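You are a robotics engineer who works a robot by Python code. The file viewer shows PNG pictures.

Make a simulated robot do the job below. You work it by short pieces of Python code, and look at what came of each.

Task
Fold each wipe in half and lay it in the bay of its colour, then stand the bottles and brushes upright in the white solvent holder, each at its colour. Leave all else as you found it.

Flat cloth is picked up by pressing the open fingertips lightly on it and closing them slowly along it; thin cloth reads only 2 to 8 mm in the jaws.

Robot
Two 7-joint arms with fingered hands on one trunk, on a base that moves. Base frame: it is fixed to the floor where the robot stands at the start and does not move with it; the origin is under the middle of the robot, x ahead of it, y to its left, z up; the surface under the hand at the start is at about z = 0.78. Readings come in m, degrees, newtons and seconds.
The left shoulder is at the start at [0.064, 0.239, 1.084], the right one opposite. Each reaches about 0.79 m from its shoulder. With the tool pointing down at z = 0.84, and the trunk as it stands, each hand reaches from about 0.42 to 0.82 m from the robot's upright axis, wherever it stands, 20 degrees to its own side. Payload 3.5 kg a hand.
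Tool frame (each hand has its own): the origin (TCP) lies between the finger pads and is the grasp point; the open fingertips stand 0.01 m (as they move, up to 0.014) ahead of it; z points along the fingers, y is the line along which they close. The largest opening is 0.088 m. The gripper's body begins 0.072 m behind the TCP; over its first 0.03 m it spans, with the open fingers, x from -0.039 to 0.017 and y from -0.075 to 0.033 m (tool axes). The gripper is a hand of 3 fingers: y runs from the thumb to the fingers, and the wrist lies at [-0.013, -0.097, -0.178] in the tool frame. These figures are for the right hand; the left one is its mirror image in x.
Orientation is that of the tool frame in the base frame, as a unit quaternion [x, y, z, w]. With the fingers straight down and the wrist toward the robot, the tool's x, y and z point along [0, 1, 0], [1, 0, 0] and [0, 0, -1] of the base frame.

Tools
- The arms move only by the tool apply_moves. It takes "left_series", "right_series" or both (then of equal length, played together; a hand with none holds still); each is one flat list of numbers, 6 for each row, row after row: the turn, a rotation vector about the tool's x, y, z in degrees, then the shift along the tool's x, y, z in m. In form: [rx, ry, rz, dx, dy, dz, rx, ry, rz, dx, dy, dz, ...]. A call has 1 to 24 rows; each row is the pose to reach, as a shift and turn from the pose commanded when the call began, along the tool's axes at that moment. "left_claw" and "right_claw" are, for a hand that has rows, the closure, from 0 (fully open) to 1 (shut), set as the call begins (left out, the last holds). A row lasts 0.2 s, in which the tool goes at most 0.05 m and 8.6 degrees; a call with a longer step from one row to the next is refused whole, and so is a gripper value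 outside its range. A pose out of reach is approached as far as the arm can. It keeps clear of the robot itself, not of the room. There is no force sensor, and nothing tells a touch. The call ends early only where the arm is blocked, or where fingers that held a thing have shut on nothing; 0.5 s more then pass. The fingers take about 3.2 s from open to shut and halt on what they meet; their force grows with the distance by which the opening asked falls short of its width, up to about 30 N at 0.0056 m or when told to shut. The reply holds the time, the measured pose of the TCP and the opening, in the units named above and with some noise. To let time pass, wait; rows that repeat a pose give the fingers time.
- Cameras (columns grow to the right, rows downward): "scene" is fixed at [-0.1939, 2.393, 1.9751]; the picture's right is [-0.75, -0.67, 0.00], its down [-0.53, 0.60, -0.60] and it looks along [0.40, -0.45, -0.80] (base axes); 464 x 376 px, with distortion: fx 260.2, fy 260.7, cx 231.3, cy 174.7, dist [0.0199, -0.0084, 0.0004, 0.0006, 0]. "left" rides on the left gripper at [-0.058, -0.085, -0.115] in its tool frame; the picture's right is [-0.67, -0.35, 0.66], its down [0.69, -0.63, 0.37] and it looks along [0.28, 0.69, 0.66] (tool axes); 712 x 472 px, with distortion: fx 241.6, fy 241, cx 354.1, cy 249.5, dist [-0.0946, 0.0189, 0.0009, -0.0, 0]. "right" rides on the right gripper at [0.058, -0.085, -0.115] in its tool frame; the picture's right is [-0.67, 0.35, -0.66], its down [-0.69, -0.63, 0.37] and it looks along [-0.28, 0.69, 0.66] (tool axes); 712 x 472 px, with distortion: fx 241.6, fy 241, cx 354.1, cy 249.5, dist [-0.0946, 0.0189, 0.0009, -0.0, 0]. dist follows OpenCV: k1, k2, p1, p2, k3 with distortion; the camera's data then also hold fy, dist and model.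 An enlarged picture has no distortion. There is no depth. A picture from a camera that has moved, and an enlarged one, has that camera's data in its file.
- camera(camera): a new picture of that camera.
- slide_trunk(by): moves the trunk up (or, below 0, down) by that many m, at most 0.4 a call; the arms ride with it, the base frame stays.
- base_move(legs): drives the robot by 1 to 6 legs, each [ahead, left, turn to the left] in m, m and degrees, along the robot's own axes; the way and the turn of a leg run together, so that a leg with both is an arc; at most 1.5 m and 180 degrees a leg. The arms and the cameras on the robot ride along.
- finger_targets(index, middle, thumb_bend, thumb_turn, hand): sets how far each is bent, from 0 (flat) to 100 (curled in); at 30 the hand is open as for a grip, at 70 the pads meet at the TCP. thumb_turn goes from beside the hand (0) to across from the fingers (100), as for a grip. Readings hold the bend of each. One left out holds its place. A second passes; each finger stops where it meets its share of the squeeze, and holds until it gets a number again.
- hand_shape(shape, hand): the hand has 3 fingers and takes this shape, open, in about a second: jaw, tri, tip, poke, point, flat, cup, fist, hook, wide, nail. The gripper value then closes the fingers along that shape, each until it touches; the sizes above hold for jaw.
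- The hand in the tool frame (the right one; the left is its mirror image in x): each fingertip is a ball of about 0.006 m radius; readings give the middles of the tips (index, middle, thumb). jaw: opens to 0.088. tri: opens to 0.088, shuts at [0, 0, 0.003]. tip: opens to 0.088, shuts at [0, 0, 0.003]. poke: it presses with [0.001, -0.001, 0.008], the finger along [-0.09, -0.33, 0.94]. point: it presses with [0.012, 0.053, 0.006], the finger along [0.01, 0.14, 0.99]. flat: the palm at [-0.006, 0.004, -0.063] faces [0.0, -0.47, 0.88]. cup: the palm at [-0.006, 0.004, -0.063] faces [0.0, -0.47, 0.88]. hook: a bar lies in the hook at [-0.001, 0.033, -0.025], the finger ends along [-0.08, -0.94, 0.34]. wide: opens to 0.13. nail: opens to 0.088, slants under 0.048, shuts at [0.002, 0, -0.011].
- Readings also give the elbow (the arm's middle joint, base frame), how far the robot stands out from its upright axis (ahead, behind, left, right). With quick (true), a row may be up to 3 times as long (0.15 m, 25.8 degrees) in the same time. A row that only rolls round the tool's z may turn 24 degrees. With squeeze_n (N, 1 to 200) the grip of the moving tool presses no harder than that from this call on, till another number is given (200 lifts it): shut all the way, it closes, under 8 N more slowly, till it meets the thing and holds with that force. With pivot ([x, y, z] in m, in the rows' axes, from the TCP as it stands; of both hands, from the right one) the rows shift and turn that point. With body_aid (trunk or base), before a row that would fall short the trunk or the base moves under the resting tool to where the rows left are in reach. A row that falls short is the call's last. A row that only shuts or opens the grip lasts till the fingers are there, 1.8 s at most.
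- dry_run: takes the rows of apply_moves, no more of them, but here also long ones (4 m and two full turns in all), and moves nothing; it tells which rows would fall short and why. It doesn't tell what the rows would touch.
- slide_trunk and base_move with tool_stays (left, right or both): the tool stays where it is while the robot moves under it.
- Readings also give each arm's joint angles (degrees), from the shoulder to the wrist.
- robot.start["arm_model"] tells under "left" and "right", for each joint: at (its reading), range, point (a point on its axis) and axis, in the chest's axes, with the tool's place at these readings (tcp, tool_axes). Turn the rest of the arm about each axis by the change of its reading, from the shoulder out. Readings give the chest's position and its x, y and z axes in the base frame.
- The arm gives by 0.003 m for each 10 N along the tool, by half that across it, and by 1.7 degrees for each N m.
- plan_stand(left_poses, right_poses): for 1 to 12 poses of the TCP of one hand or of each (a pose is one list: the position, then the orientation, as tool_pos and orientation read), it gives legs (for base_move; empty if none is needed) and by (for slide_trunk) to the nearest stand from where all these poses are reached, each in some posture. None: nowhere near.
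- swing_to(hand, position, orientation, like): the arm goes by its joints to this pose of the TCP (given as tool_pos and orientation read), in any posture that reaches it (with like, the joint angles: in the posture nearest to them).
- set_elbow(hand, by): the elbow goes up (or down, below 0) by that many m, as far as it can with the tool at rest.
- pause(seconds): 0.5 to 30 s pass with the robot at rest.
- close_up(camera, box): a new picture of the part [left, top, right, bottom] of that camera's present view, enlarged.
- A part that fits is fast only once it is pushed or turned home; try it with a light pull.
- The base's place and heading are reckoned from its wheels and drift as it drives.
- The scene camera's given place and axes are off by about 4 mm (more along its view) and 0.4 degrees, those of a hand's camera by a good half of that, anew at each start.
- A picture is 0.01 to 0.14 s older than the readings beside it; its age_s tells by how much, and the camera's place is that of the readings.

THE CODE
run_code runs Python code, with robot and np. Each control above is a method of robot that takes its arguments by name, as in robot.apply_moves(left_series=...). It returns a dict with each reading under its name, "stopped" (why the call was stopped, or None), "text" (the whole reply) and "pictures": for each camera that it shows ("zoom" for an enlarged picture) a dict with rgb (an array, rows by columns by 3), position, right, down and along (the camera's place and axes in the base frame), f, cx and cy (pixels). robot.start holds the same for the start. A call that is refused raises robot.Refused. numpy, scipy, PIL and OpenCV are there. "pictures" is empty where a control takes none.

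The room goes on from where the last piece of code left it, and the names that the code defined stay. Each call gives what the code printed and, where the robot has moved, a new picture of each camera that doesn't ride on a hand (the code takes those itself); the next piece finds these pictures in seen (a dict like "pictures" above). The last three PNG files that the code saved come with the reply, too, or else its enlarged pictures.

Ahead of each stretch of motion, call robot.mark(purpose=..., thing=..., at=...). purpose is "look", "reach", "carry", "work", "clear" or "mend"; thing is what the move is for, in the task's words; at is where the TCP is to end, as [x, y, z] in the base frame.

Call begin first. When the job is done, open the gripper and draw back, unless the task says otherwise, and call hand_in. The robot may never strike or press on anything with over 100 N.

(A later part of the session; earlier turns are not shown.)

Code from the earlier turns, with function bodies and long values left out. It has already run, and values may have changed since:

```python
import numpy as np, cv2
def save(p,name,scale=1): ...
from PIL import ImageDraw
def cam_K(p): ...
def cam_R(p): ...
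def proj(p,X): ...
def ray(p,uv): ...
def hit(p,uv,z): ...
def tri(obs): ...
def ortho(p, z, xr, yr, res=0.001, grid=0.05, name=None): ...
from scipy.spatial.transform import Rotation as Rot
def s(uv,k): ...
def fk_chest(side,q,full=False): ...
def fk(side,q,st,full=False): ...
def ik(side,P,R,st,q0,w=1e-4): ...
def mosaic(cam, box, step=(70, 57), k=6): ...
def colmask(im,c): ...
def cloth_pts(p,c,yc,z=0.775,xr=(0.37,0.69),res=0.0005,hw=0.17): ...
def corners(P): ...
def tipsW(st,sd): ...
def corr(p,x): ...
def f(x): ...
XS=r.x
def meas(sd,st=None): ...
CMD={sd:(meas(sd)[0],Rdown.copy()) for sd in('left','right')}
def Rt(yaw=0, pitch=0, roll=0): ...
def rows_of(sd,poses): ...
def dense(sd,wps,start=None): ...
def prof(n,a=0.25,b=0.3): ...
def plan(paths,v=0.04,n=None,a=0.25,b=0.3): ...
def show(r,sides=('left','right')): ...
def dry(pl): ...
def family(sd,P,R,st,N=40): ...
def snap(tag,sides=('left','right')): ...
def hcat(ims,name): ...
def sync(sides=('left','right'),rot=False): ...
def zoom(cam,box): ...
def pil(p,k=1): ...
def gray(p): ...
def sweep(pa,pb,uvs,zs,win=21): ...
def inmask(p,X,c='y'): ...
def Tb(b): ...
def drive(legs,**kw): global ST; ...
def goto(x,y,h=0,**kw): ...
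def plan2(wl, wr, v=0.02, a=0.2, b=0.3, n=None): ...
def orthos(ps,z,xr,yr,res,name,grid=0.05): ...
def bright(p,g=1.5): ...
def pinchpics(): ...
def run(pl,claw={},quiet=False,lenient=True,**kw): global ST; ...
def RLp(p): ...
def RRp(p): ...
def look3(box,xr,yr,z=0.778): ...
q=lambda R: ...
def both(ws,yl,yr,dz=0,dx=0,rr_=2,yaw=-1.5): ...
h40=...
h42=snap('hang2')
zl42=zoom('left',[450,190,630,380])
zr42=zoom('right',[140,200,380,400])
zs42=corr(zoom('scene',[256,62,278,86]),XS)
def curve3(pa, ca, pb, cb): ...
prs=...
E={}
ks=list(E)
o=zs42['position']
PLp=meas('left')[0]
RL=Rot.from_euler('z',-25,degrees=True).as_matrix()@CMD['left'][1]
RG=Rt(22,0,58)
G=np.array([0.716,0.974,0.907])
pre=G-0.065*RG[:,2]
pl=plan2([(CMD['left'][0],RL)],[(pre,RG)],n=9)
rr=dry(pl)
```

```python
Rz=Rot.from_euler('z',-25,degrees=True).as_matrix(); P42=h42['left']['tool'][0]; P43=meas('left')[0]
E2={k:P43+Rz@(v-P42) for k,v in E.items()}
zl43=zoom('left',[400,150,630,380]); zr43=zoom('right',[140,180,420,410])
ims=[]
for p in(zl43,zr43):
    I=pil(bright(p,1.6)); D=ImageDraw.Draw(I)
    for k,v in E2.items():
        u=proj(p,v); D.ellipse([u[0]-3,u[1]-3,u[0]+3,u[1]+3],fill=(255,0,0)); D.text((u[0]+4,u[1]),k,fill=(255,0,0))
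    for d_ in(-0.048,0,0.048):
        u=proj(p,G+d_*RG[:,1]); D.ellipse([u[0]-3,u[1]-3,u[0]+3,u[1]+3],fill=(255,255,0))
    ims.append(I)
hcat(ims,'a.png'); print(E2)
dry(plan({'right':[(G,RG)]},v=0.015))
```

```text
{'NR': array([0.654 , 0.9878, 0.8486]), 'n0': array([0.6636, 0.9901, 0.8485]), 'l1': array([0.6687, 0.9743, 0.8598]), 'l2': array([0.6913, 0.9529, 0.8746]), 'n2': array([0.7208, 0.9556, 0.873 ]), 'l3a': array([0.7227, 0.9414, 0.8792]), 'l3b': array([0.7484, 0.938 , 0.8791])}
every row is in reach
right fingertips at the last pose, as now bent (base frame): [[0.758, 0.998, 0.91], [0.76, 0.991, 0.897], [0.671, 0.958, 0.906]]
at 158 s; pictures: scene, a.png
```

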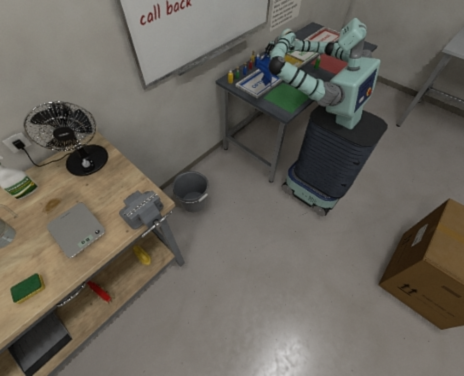

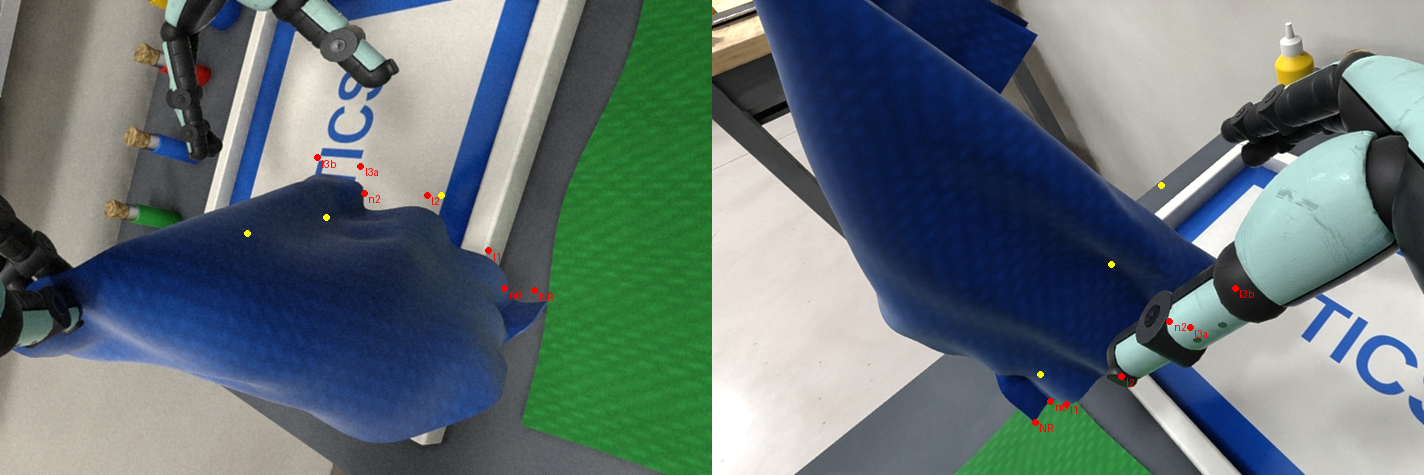

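```python
G=np.array([0.721,0.982,0.907]); RG=Rt(20,0,58)
robot.mark(purpose='mend',thing='blue wipe: grip the fold again with the right hand',at=list(G))
r=run(plan({'right':[(G,RG)]},v=0.016),lenient=False)
h44=snap('g'); 
r=run({'right':[(G,RG)]*2},claw={'right':0.975})
h45=snap('g2')
hcat([pil(bright(h44['left'])),pil(bright(h44['right']))],'a.png')
hcat([pil(bright(zoom('left',[400,150,630,380]))),pil(bright(zoom('right',[140,180,420,410])))],'b.png')
```

```text
t 159.3 stopped: None base [0.1002, 0.9333, 0.8]
right [0.7209 0.9826 0.9068] err [-0.1  0.6 -0.2] [-0.1  0.3  0.4] w 0.082 q [77.3, 39.5, -60.2, 76.2, -80.8, 35.1, -158.5] elb [0.477, 0.599, 1.006]
   tips [[0.0045, 0.0474, 0.0035], [-0.0088, 0.0468, 0.0039], [0.0, -0.0482, 0.0015]] [32.0, 32.0, 33.0, 98.0]
t 163.7 stopped: None base [0.1002, 0.9333, 0.8]
right [0.721  0.9824 0.9069] err [ 0.   0.4 -0.1] [-0.1  0.2  0.4] w 0.0008 q [77.2, 39.5, -60.2, 76.2, -80.8, 35.1, -158.6] elb [0.477, 0.599, 1.006]
   tips [[0.0079, 0.0043, 0.0032], [-0.0087, 0.0028, 0.0022], [-0.0003, -0.0033, 0.0012]] [71.0, 71.0, 69.0, 100.0]
at 164 s; pictures: scene, a.png, b.png
```

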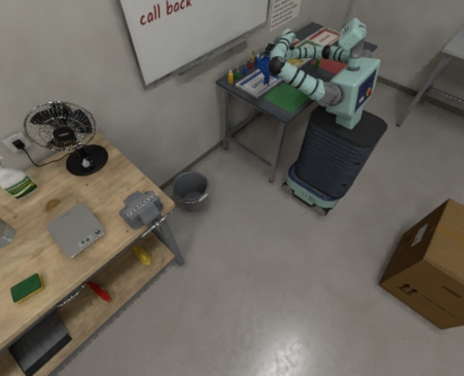

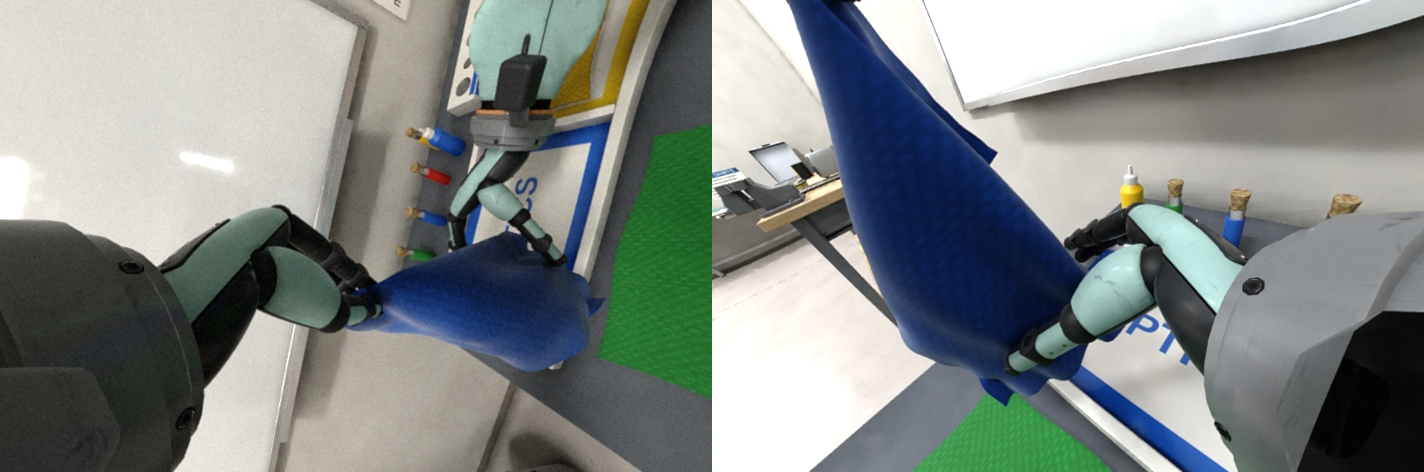

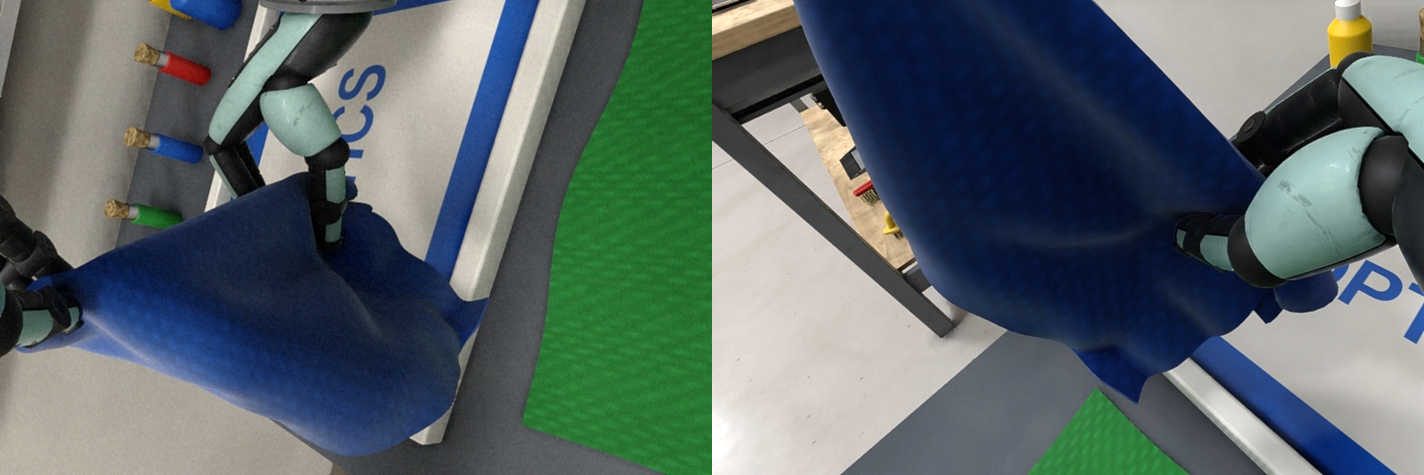

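```python
sync(rot=True)
from scipy.spatial.transform import Slerp
def slerp(Ra,Rb,u): return Slerp([0,1],Rot.from_matrix(np.array([Ra,Rb])))(u).as_matrix()
PL0,RL0=CMD['left'];PR0,RR0=CMD['right']; PL1=np.array([0.665,1.02,0.975]); d0=PR0-PL0; d1=np.array([-0.004,-0.168,-0.018])
wl=[];wr=[]
for u in(0.25,0.5,0.75,1):
    P=PL0+(PL1-PL0)*u**1.5; dd=d0*(1-u)+d1*u; dd*=0.169/np.linalg.norm(dd)
    wl.append((P,slerp(RL0,Rt(-1.5,0,0),u))); wr.append((P+dd,slerp(RR0,Rt(-1.5,0,4),u)))
pl=plan2(wl,wr,v=0.03); rr=dry(pl)
if 'every row' in rr['text']:
    robot.mark(purpose='carry',thing='blue wipe',at=list(PL1))
    r=run(pl)
    h46=snap('lev')
    hcat([pil(bright(h46['left'])),pil(bright(h46['right']))],'b.png')
    zs=corr(zoom('scene',[248,50,298,100]),XS);save(bright(zs),'a.png',2)
```

```text
every row is in reach
left fingertips at the last pose, as now bent (base frame): [[0.668, 1.015, 0.971], [0.668, 1.029, 0.972], [0.656, 1.02, 0.972]]
right fingertips at the last pose, as now bent (base frame): [[0.665, 0.858, 0.954], [0.662, 0.844, 0.953], [0.653, 0.853, 0.955]]
t 169.0 stopped: None base [0.1002, 0.9333, 0.8]
left [0.6651 1.0199 0.9754] err [ 0.1 -0.1  0.4] [ 0.2 -0.1  0.2] w 0.0 q [114.6, 56.0, -88.2, 108.0, 94.0, -84.4, 105.5] elb [0.453, 1.296, 1.197]
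   tips [[-0.0046, 0.003, 0.0037], [0.0091, 0.003, 0.0033], [-0.0005, -0.009, 0.0025]] [70.0, 71.0, 69.0, 100.0]
right [0.6603 0.8528 0.9574] err [-0.7  0.8  0.4] [ 0.1 -0.  -0. ] w 0.0 q [115.3, 57.9, -92.7, 111.5, -134.9, 79.3, -112.1] elb [0.457, 0.568, 1.2]
   tips [[0.0049, 0.0049, 0.0029], [-0.0087, 0.0028, 0.0022], [-0.0003, -0.0071, 0.0018]] [70.0, 71.0, 69.0, 100.0]
at 170 s; pictures: scene, b.png, a.png
```

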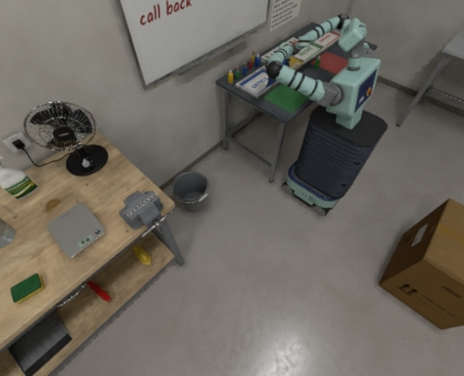

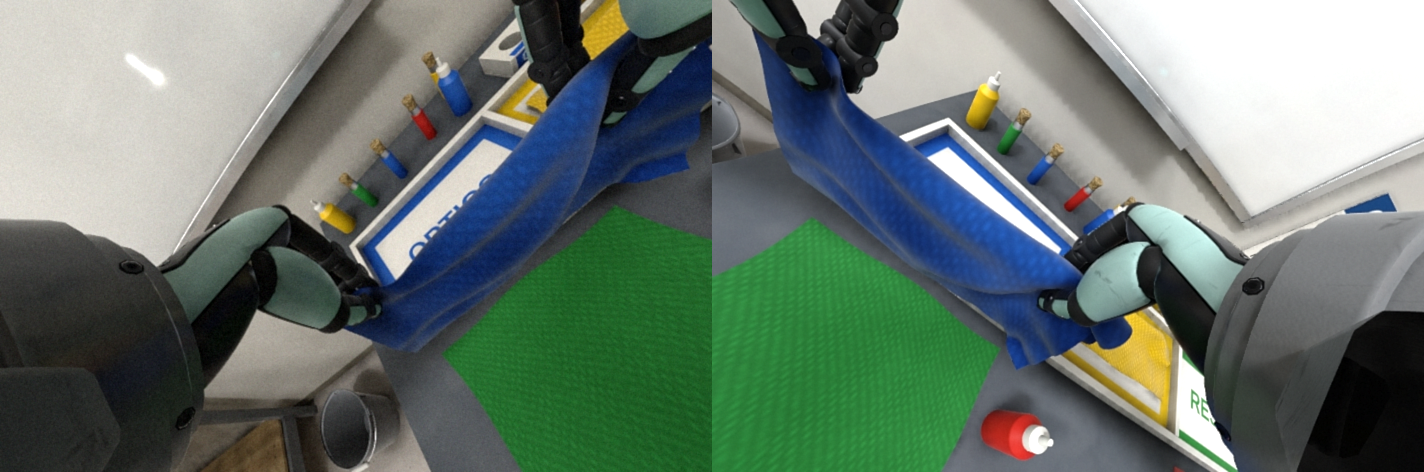

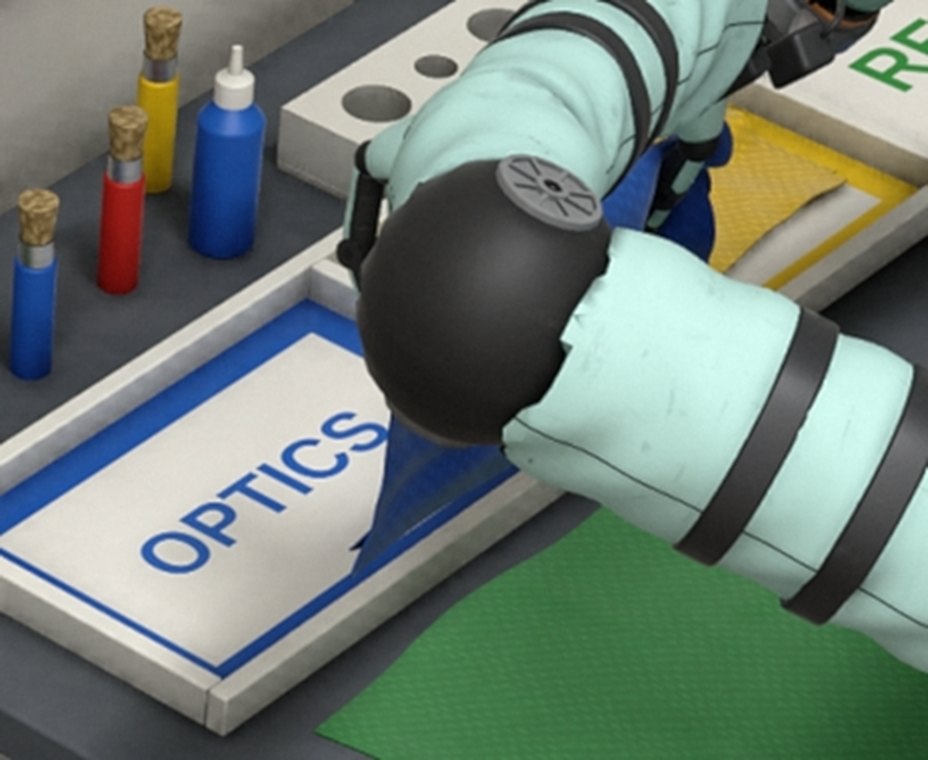

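```python
print(tri([(h46['left'],(688,168)),(h46['right'],(1020-712,368))]))
for uv in((350,548),(353,578)):
    v=ray(zs,s(uv,2))[0]; o=zs['position']; print(o+v*(1.055-o[1])/v[1])
hcat([pil(bright(zoom('left',[570,80,712,220]),2)),pil(bright(zoom('right',[270,280,430,390]),1.8))],'b.png')
```

```text
(array([0.6329, 0.8186, 0.8734]), [0.003273402170538212, 0.0032734021705384327])
[0.671  1.055  0.8723]
[0.6674 1.055  0.8581]
at 170 s; pictures: b.png
```

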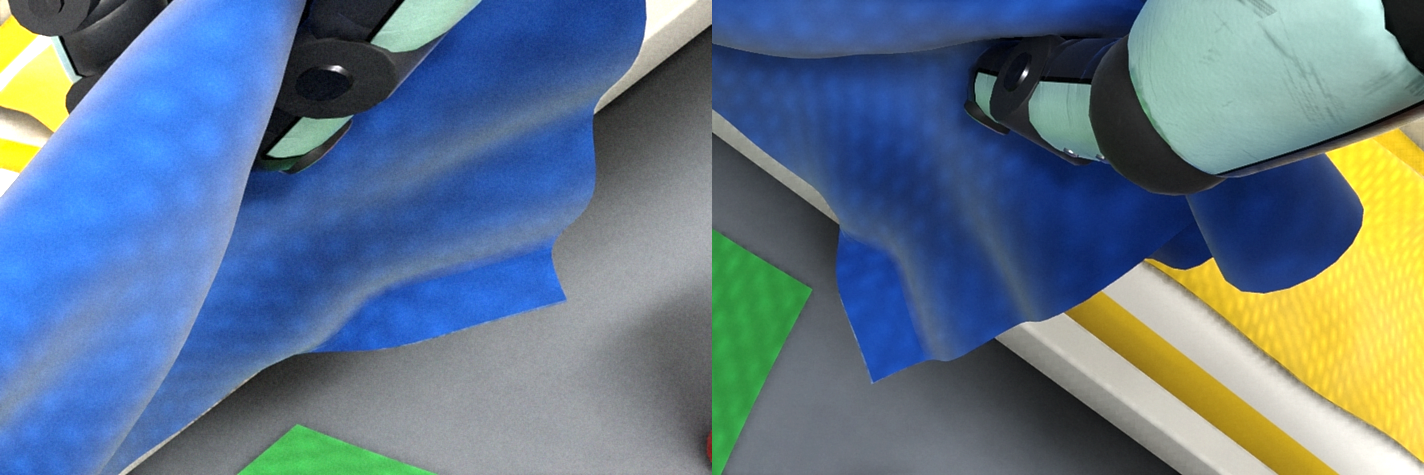

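```python
RL=Rt(-1.5); RR=Rt(-1.5,0,4); yl=1.02; yr=0.851
wl=[([0.655,yl,0.905],RL),([0.678,yl,0.882],RL),([0.73,yl,0.858],RL),([0.785,yl,0.828],RL),([0.818,yl,0.81],RL),([0.835,yl,0.803],RL)]
wr=[([0.652,yr,0.885],RR),([0.674,yr,0.861],RR),([0.718,yr,0.841],RR),([0.762,yr,0.822],RR),([0.787,yr,0.809],RR),([0.80,yr,0.803],RR)]
pl=plan2(wl,wr,v=0.019); rr=dry(pl)
if 'every row' in rr['text']:
    robot.mark(purpose='carry',thing='blue wipe',at=wl[-1][0])
    r=run(pl)
    h47=look3([238,60,283,100],(0.64,0.95),(0.75,1.11))
```

```text
every row is in reach
left fingertips at the last pose, as now bent (base frame): [[0.839, 1.015, 0.8], [0.839, 1.029, 0.801], [0.827, 1.021, 0.801]]
right fingertips at the last pose, as now bent (base frame): [[0.805, 0.856, 0.801], [0.802, 0.842, 0.8], [0.793, 0.851, 0.802]]
t 174.3 stopped: None base [0.1002, 0.9333, 0.8]
left [0.8361 1.0203 0.8035] err [1.1 0.3 0.5] [ 0.2 -0.1  0.2] w 0.0 q [94.2, 26.4, -87.0, 46.5, 81.4, -55.8, 66.4] elb [0.498, 1.183, 1.056]
   tips [[-0.0046, 0.003, 0.0037], [0.0091, 0.003, 0.0033], [-0.0005, -0.009, 0.0025]] [70.0, 71.0, 69.0, 100.0]
right [0.8004 0.851  0.8033] err [0.4 0.  0.3] [-0.2 -0.2 -0. ] w 0.0 q [96.5, 36.5, -94.3, 67.0, -132.8, 55.5, -122.2] elb [0.501, 0.643, 1.081]
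   tips [[0.0049, 0.0049, 0.0029], [-0.0087, 0.0028, 0.0022], [-0.0003, -0.0071, 0.0018]] [70.0, 71.0, 69.0, 100.0]
at 174 s; pictures: scene, b.png, a.png, c.png
```

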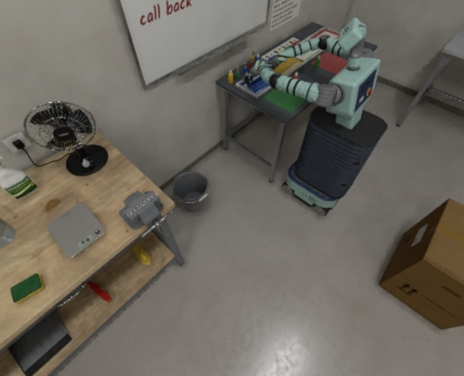

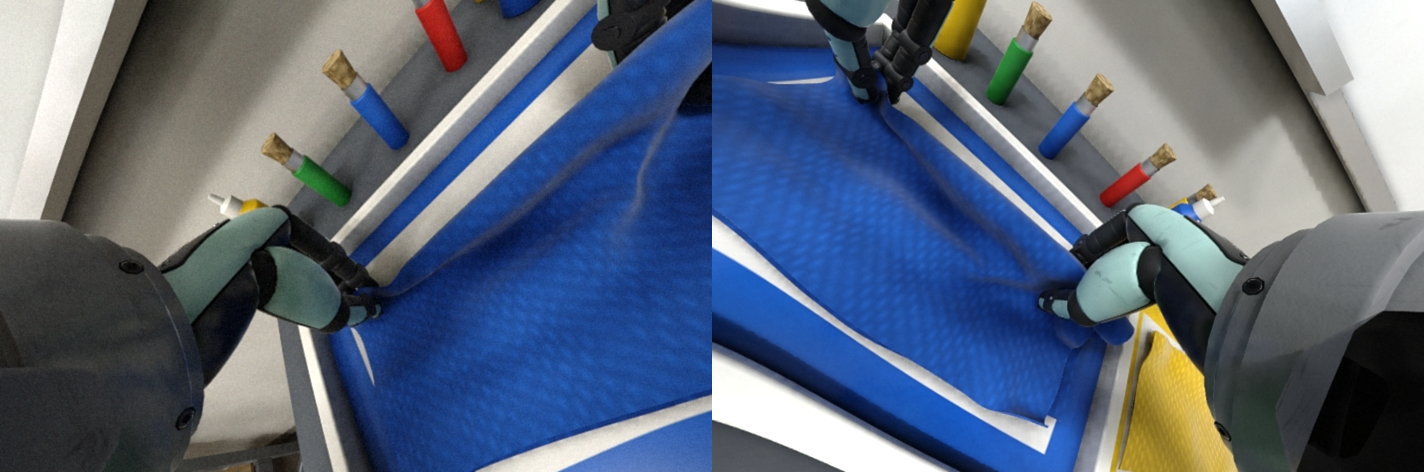

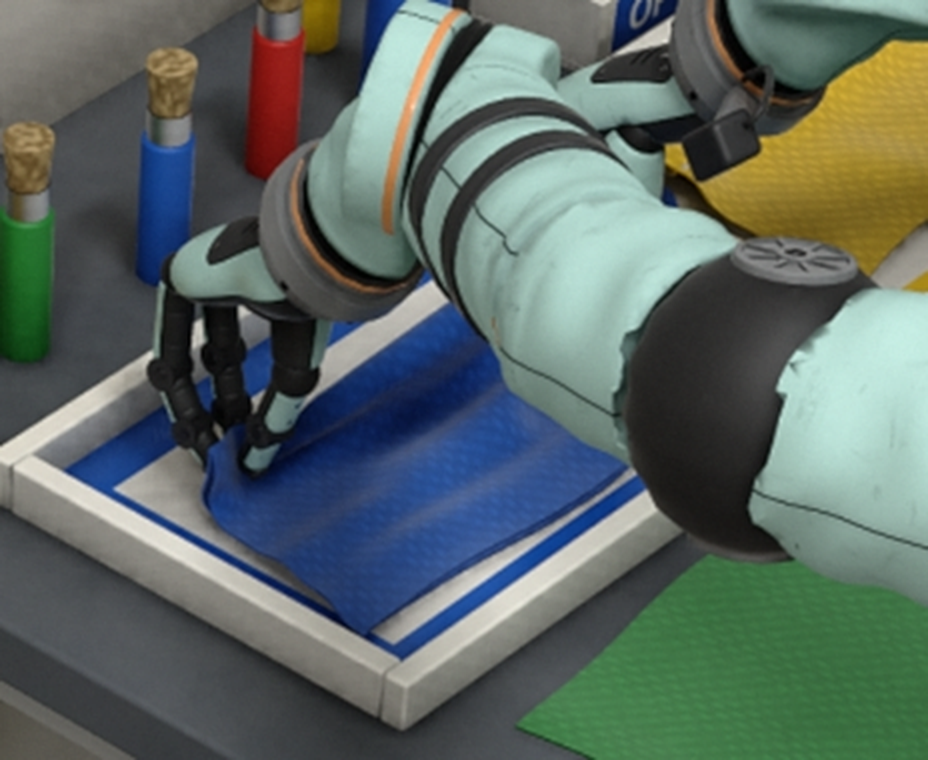

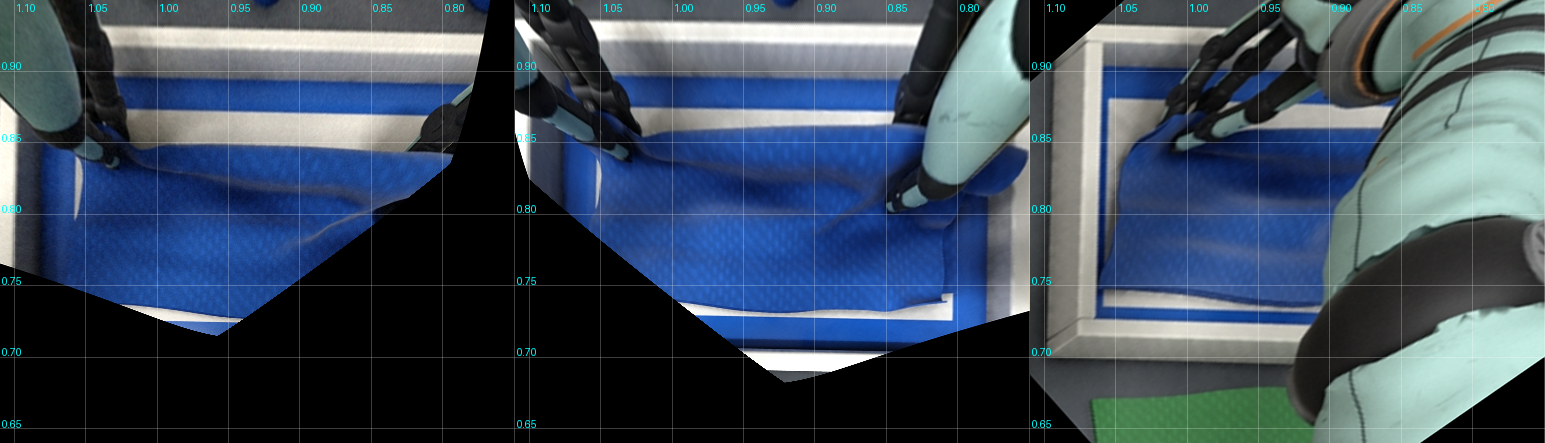

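```python
robot.mark(purpose='clear',thing='blue wipe',at=[0.72,1.02,0.91])
r=run({sd:[CMD[sd]] for sd in CMD},claw={'left':0.6,'right':0.55},quiet=True)
wl=[([0.846,1.02,0.825],None),([0.84,1.02,0.87],None),([0.73,1.022,0.91],Rt(0,1))]
wr=[([0.828,0.851,0.82],None),([0.835,0.85,0.87],None),([0.73,0.848,0.91],Rt(0,1))]
r=run(plan2(wl,wr,v=0.028,a=0.4))
h48=look3([238,60,283,100],(0.60,0.91),(0.75,1.11))
```

```text
t 178.8 stopped: None base [0.1002, 0.9333, 0.8]
left [0.7304 1.0219 0.9107] err [ 0.4 -0.1  0.7] [ 0.2 -0.2  0.2] w 0.0339 q [106.3, 48.5, -89.8, 93.0, 83.4, -75.6, 98.8] elb [0.477, 1.273, 1.149]
   tips [[-0.0056, 0.0228, 0.004], [0.0091, 0.0239, 0.003], [0.0, -0.024, 0.0025]] [54.0, 54.0, 54.0, 100.0]
right [0.7296 0.8482 0.9104] err [-0.4  0.2  0.4] [ 0.   0.  -0.4] w 0.0381 q [111.5, 49.6, -97.5, 94.4, -134.6, 70.8, -117.9] elb [0.48, 0.601, 1.172]
   tips [[0.0054, 0.0256, 0.0039], [-0.0088, 0.0265, 0.0034], [-0.001, -0.0272, 0.0027]] [52.0, 52.0, 53.0, 100.0]
at 179 s; pictures: scene, b.png, a.png, c.png
```

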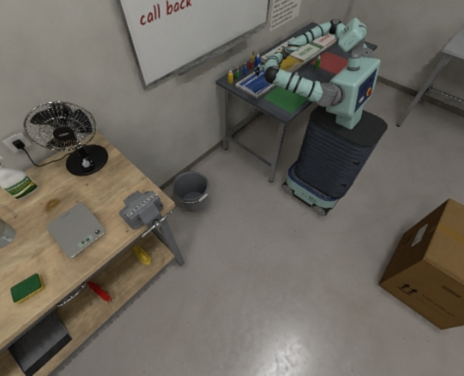

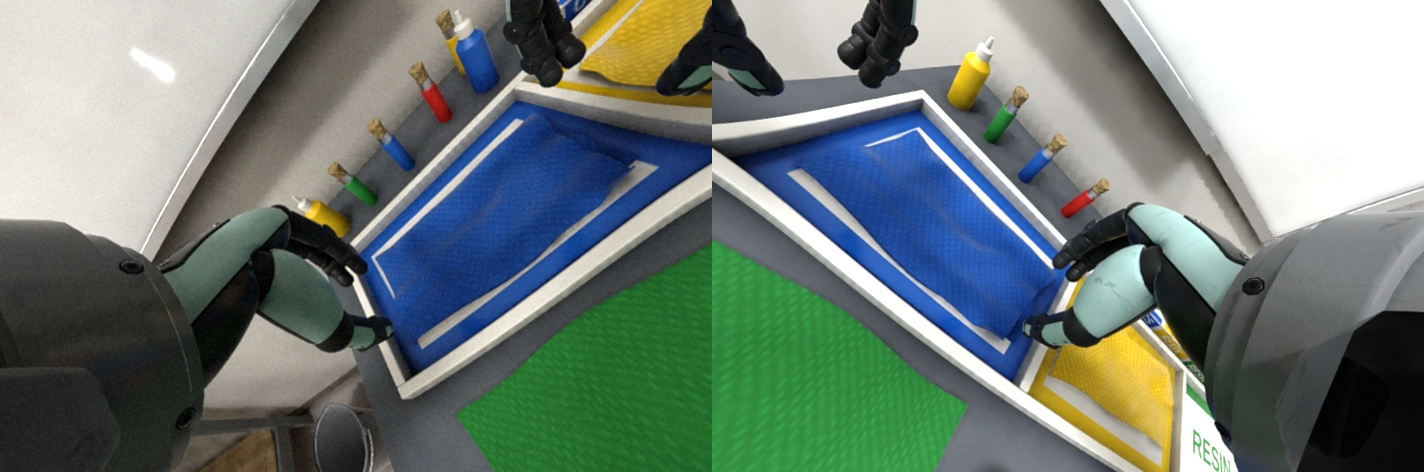

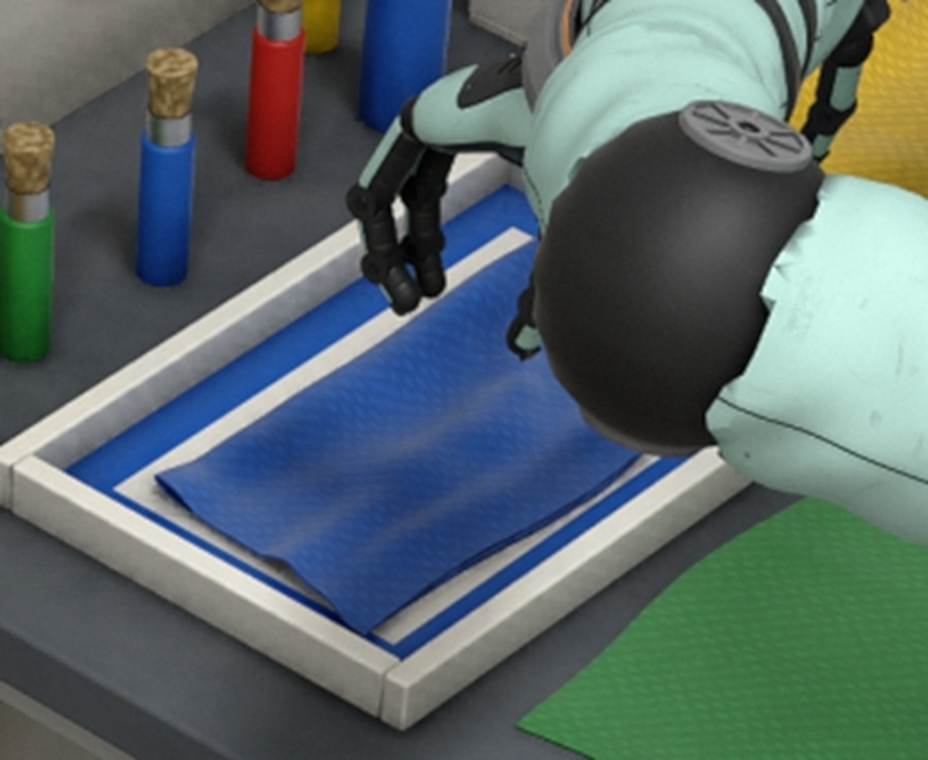

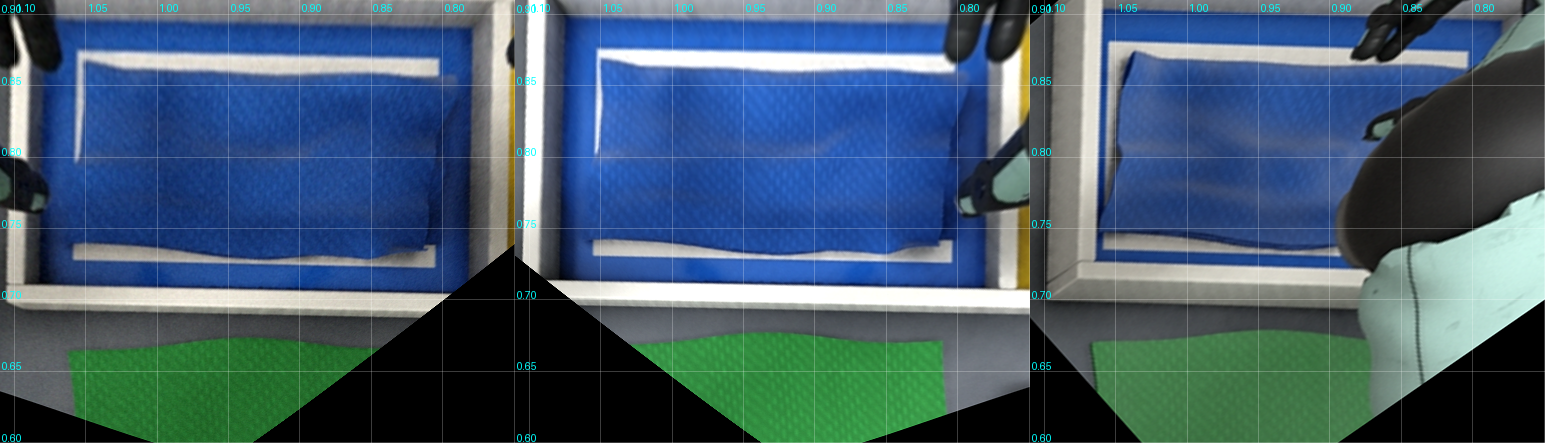

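```python
RG_=Rt(0,0.5)
wl=[([0.60,1.022,0.90],RG_),([0.55,1.022,0.865],RG_),([0.545,1.022,0.825],RG_)]
wr=[([0.60,0.846,0.90],RG_),([0.55,0.843,0.865],RG_),([0.545,0.842,0.825],RG_)]
robot.mark(purpose='reach',thing='green wipe',at=wl[-1][0])
r=run(plan2(wl,wr,v=0.03),claw={'left':0.5,'right':0.5})
h49=snap('hg')
orthos([h49['left'],h49['right'],h40['left']],0.776,(0.38,0.72),(0.76,1.1),0.0007,'c.png',grid=0.02)
```

```text
t 181.3 stopped: None base [0.1002, 0.9333, 0.8]
left [0.5447 1.0222 0.8245] err [-0.3  0.2 -0.5] [ 0.2 -0.3  0.2] w 0.0442 q [101.7, 50.9, -100.3, 132.2, 69.6, -94.8, 143.4] elb [0.473, 1.292, 1.124]
   tips [[-0.0055, 0.0277, 0.0037], [0.0098, 0.0283, 0.0033], [-0.0002, -0.0296, 0.0016]] [50.0, 50.0, 50.0, 100.0]
right [0.5442 0.8434 0.8248] err [-0.8  1.4 -0.2] [ 0.2 -0.3 -0.4] w 0.0426 q [110.0, 50.4, -109.7, 133.4, -164.2, 88.5, -83.6] elb [0.48, 0.592, 1.159]
   tips [[0.0049, 0.0268, 0.0044], [-0.0099, 0.0283, 0.0031], [-0.0005, -0.0279, 0.0033]] [50.0, 50.0, 51.0, 100.0]
at 181 s; pictures: scene, c.png
```

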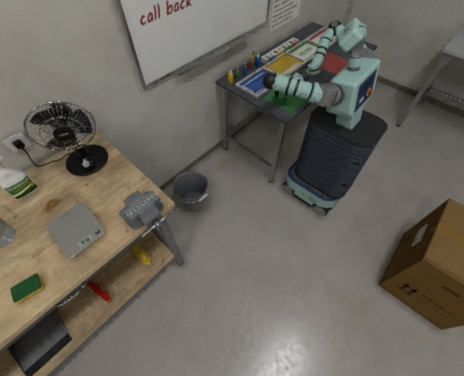

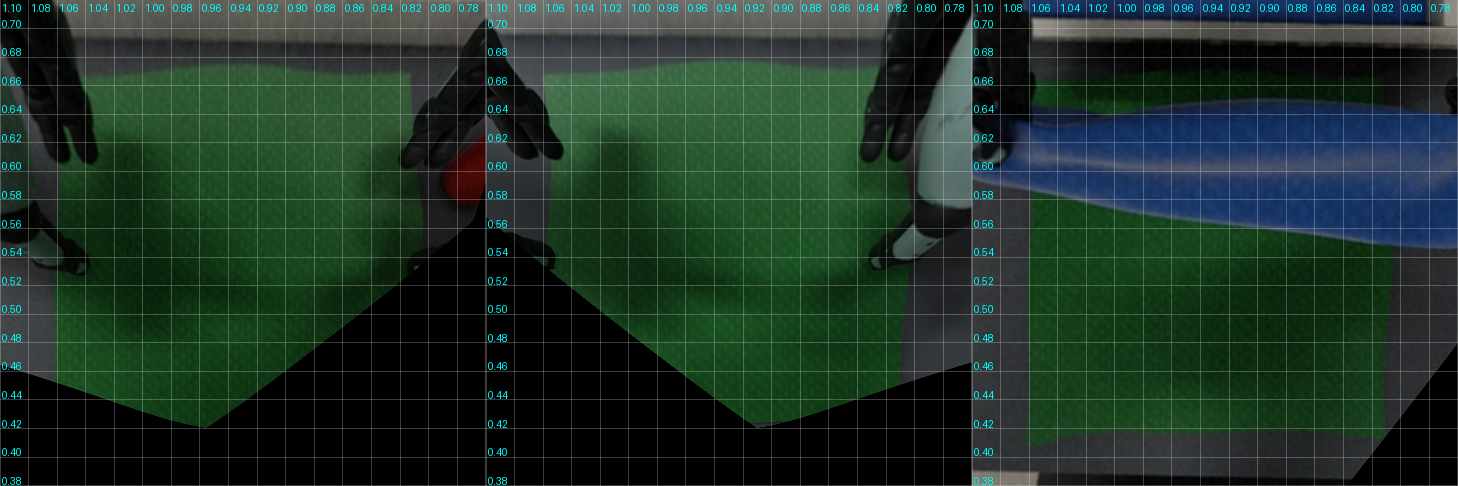

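```python
robot.mark(purpose='reach',thing='green wipe',at=[0.545,1.022,0.787])
r=run(plan2([([0.5447,1.022,0.7872],None)],[([0.5455,0.84,0.787],None)],v=0.014,b=0.7))
hcat([pil(bright(zoom('left',[290,210,470,400]))),pil(bright(zoom('right',[242,210,422,400])))],'a.png')
```

```text
t 182.6 stopped: None base [0.1002, 0.9333, 0.8]
left [0.545  1.0217 0.7893] err [ 0.3 -0.3  2.1] [ 0.2 -0.1  0.2] w 0.044 q [97.0, 48.4, -102.2, 129.1, 63.8, -93.7, 143.8] elb [0.476, 1.289, 1.097]
   tips [[-0.0055, 0.0277, 0.0037], [0.0098, 0.0283, 0.0033], [0.001, -0.0293, 0.0014]] [50.0, 50.0, 50.0, 100.0]
right [0.5453 0.8418 0.7893] err [-0.2  1.8  2.3] [ 0.2 -0.2 -0.3] w 0.0434 q [122.3, 38.0, -130.1, 129.7, -163.6, 72.7, -58.8] elb [0.488, 0.664, 1.199]
   tips [[0.0049, 0.0268, 0.0044], [-0.0099, 0.0283, 0.0031], [-0.0001, -0.029, 0.0018]] [50.0, 50.0, 50.0, 100.0]
at 183 s; pictures: scene, a.png
```

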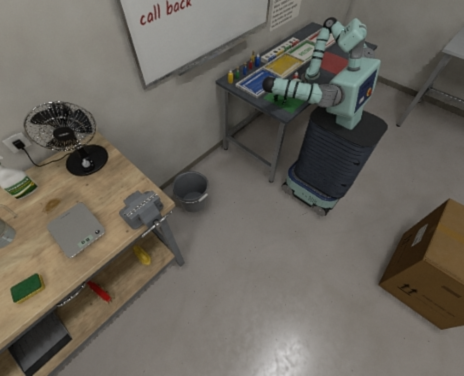

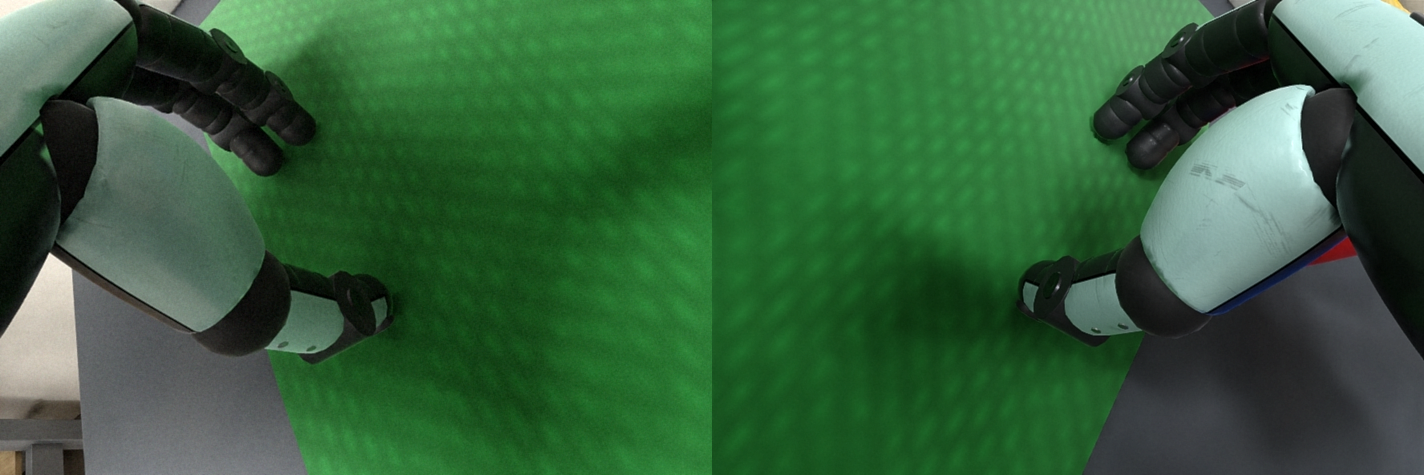

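```python
robot.mark(purpose='work',thing='green wipe: pinch its middle line',at=[0.545,1.022,0.7865])
pl={sd:[(CMD[sd][0]+[0,0,-0.0007*min(1,u/2)],Rt(0,0.5-0.5*min(1,u/2))) for u in range(1,9)] for sd in('left','right')}
r=run(pl,claw={'left':0.975,'right':0.975})
h50=pinchpics()
```

```text
STOPPED stopped in row 8 (right hand): the held thing left the tool; the commanded pose is now the measured one
t 184.9 stopped: stopped in row 8 (right hand): the held thing left the tool; the commanded pose is now the measured one base [0.1002, 0.9333, 0.8]
left [0.5457 1.0219 0.7879] err [ 1.  -0.1  1.4] [ 0.1 -0.1  0. ] w 0.0039 q [97.0, 48.6, -102.1, 128.8, 63.9, -93.1, 143.1] elb [0.476, 1.289, 1.096]
   tips [[-0.0053, 0.0023, 0.0021], [0.0089, 0.0029, -0.0002], [-0.0014, -0.0016, 0.0003]] [71.0, 72.0, 74.0, 100.0]
right [0.5453 0.8408 0.7881] err [-0.2  0.8  1.8] [-0.2 -0.3 -0.3] w 0.0036 q [122.3, 38.0, -130.1, 129.6, -163.0, 72.6, -59.3] elb [0.488, 0.664, 1.199]
   tips [[0.0046, 0.0004, 0.0009], [-0.0097, 0.0048, 0.0009], [-0.0017, 0.0041, -0.0022]] [72.0, 71.0, 73.0, 100.0]
at 185 s; pictures: scene, b.png, a.png, c.png
```

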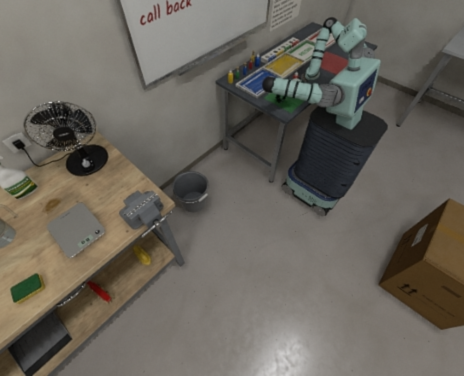

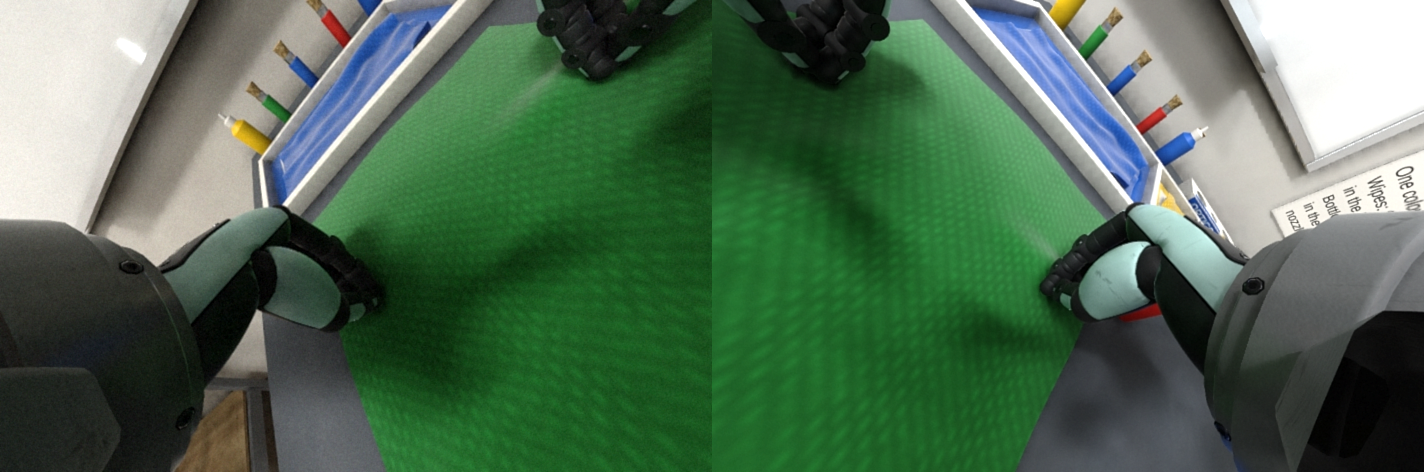

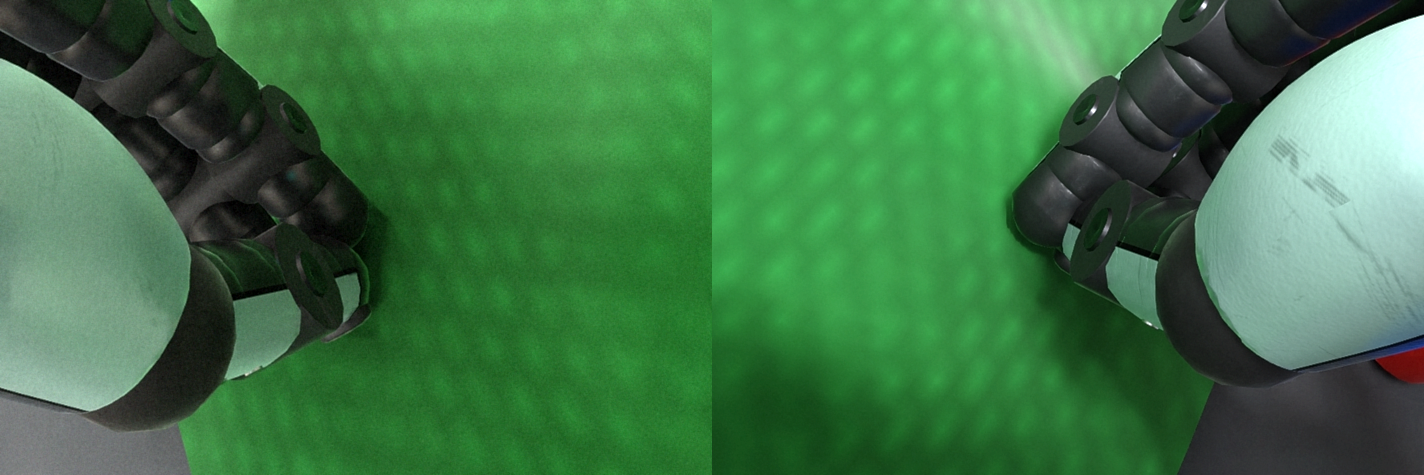

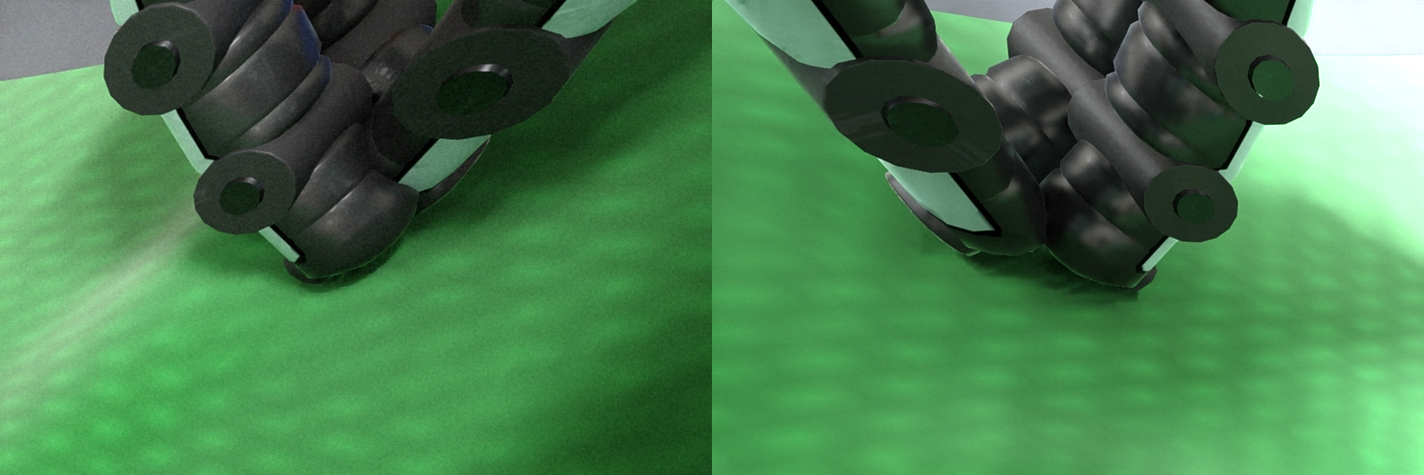

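```python
sync(rot=False)
robot.mark(purpose='mend',thing='green wipe: pinch again from a wider opening',at=[0.545,1.022,0.785])
XY={'left':[0.5447,1.022],'right':[0.5455,0.84]}
zs_=[0.795,0.799,0.80,0.80,0.80,0.80,0.80,0.80,0.80,0.80,0.799,0.797,0.794,0.791,0.788,0.786,0.785]
r=run({sd:[(np.r_[XY[sd],z],Rt(0,0)) for z in zs_] for sd in XY},claw={'left':0.0,'right':0.0})
robot.mark(purpose='work',thing='green wipe: raise its middle line',at=[0.545,1.022,0.786])
r=run({sd:[(np.r_[XY[sd],z],Rt(0,0)) for z in (0.785,0.7852,0.7856,0.786,0.7862)] for sd in XY},claw={'left':0.33,'right':0.33})
h51=snap('arch')
hcat([pil(bright(h51['left'])),pil(bright(h51['right']))],'b.png')
orthos([bright(h51['left']),bright(h51['right'])],0.776,(0.40,0.70),(0.76,1.1),0.0005,'c.png',grid=0.02)
```

```text
t 189.1 stopped: None base [0.1002, 0.9333, 0.8]
left [0.5435 1.0212 0.7879] err [-1.2 -0.8  2.9] [ 0.2 -0.8 -0.2] w 0.0809 q [96.4, 48.2, -102.0, 129.0, 63.3, -94.0, 143.8] elb [0.476, 1.288, 1.094]
   tips [[-0.0049, 0.0496, 0.0021], [0.0102, 0.0502, 0.0033], [0.0001, -0.0512, 0.0009]] [30.0, 30.0, 34.0, 97.0]
right [0.5453 0.8409 0.7881] err [-0.2  0.9  3.1] [ 0.  -0.6  0. ] w 0.0781 q [121.8, 38.2, -130.1, 129.4, -163.7, 72.5, -59.4] elb [0.488, 0.662, 1.197]
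   tips [[0.0048, 0.0489, 0.0018], [-0.0084, 0.0498, 0.0028], [-0.0001, -0.051, 0.0009]] [32.0, 30.0, 37.0, 97.0]
STOPPED stopped in row 5 (right hand): the held thing left the tool; the commanded pose is now the measured one
t 192.1 stopped: stopped in row 5 (right hand): the held thing left the tool; the commanded pose is now the measured one base [0.1001, 0.9333, 0.8]
left [0.5468 1.0212 0.7894] err [ 2.1 -0.8  3.2] [ 0.2 -0.5 -0.2] w 0.0216 q [96.8, 48.6, -101.7, 129.0, 63.8, -93.7, 143.2] elb [0.476, 1.29, 1.095]
   tips [[-0.0048, 0.0136, 0.003], [0.0097, 0.0193, 0.0032], [0.0001, -0.0132, 0.0008]] [64.0, 58.0, 61.0, 100.0]
right [0.5471 0.8409 0.7892] err [1.6 0.9 3. ] [ 0.  -0.3  0. ] w 0.0652 q [122.3, 38.6, -129.9, 129.6, -163.0, 72.1, -59.7] elb [0.487, 0.661, 1.199]
   tips [[0.0052, 0.035, 0.0023], [-0.0087, 0.0403, 0.0026], [-0.001, -0.0431, 0.0017]] [44.0, 39.0, 38.0, 99.0]
at 192 s; pictures: scene, b.png, c.png
```

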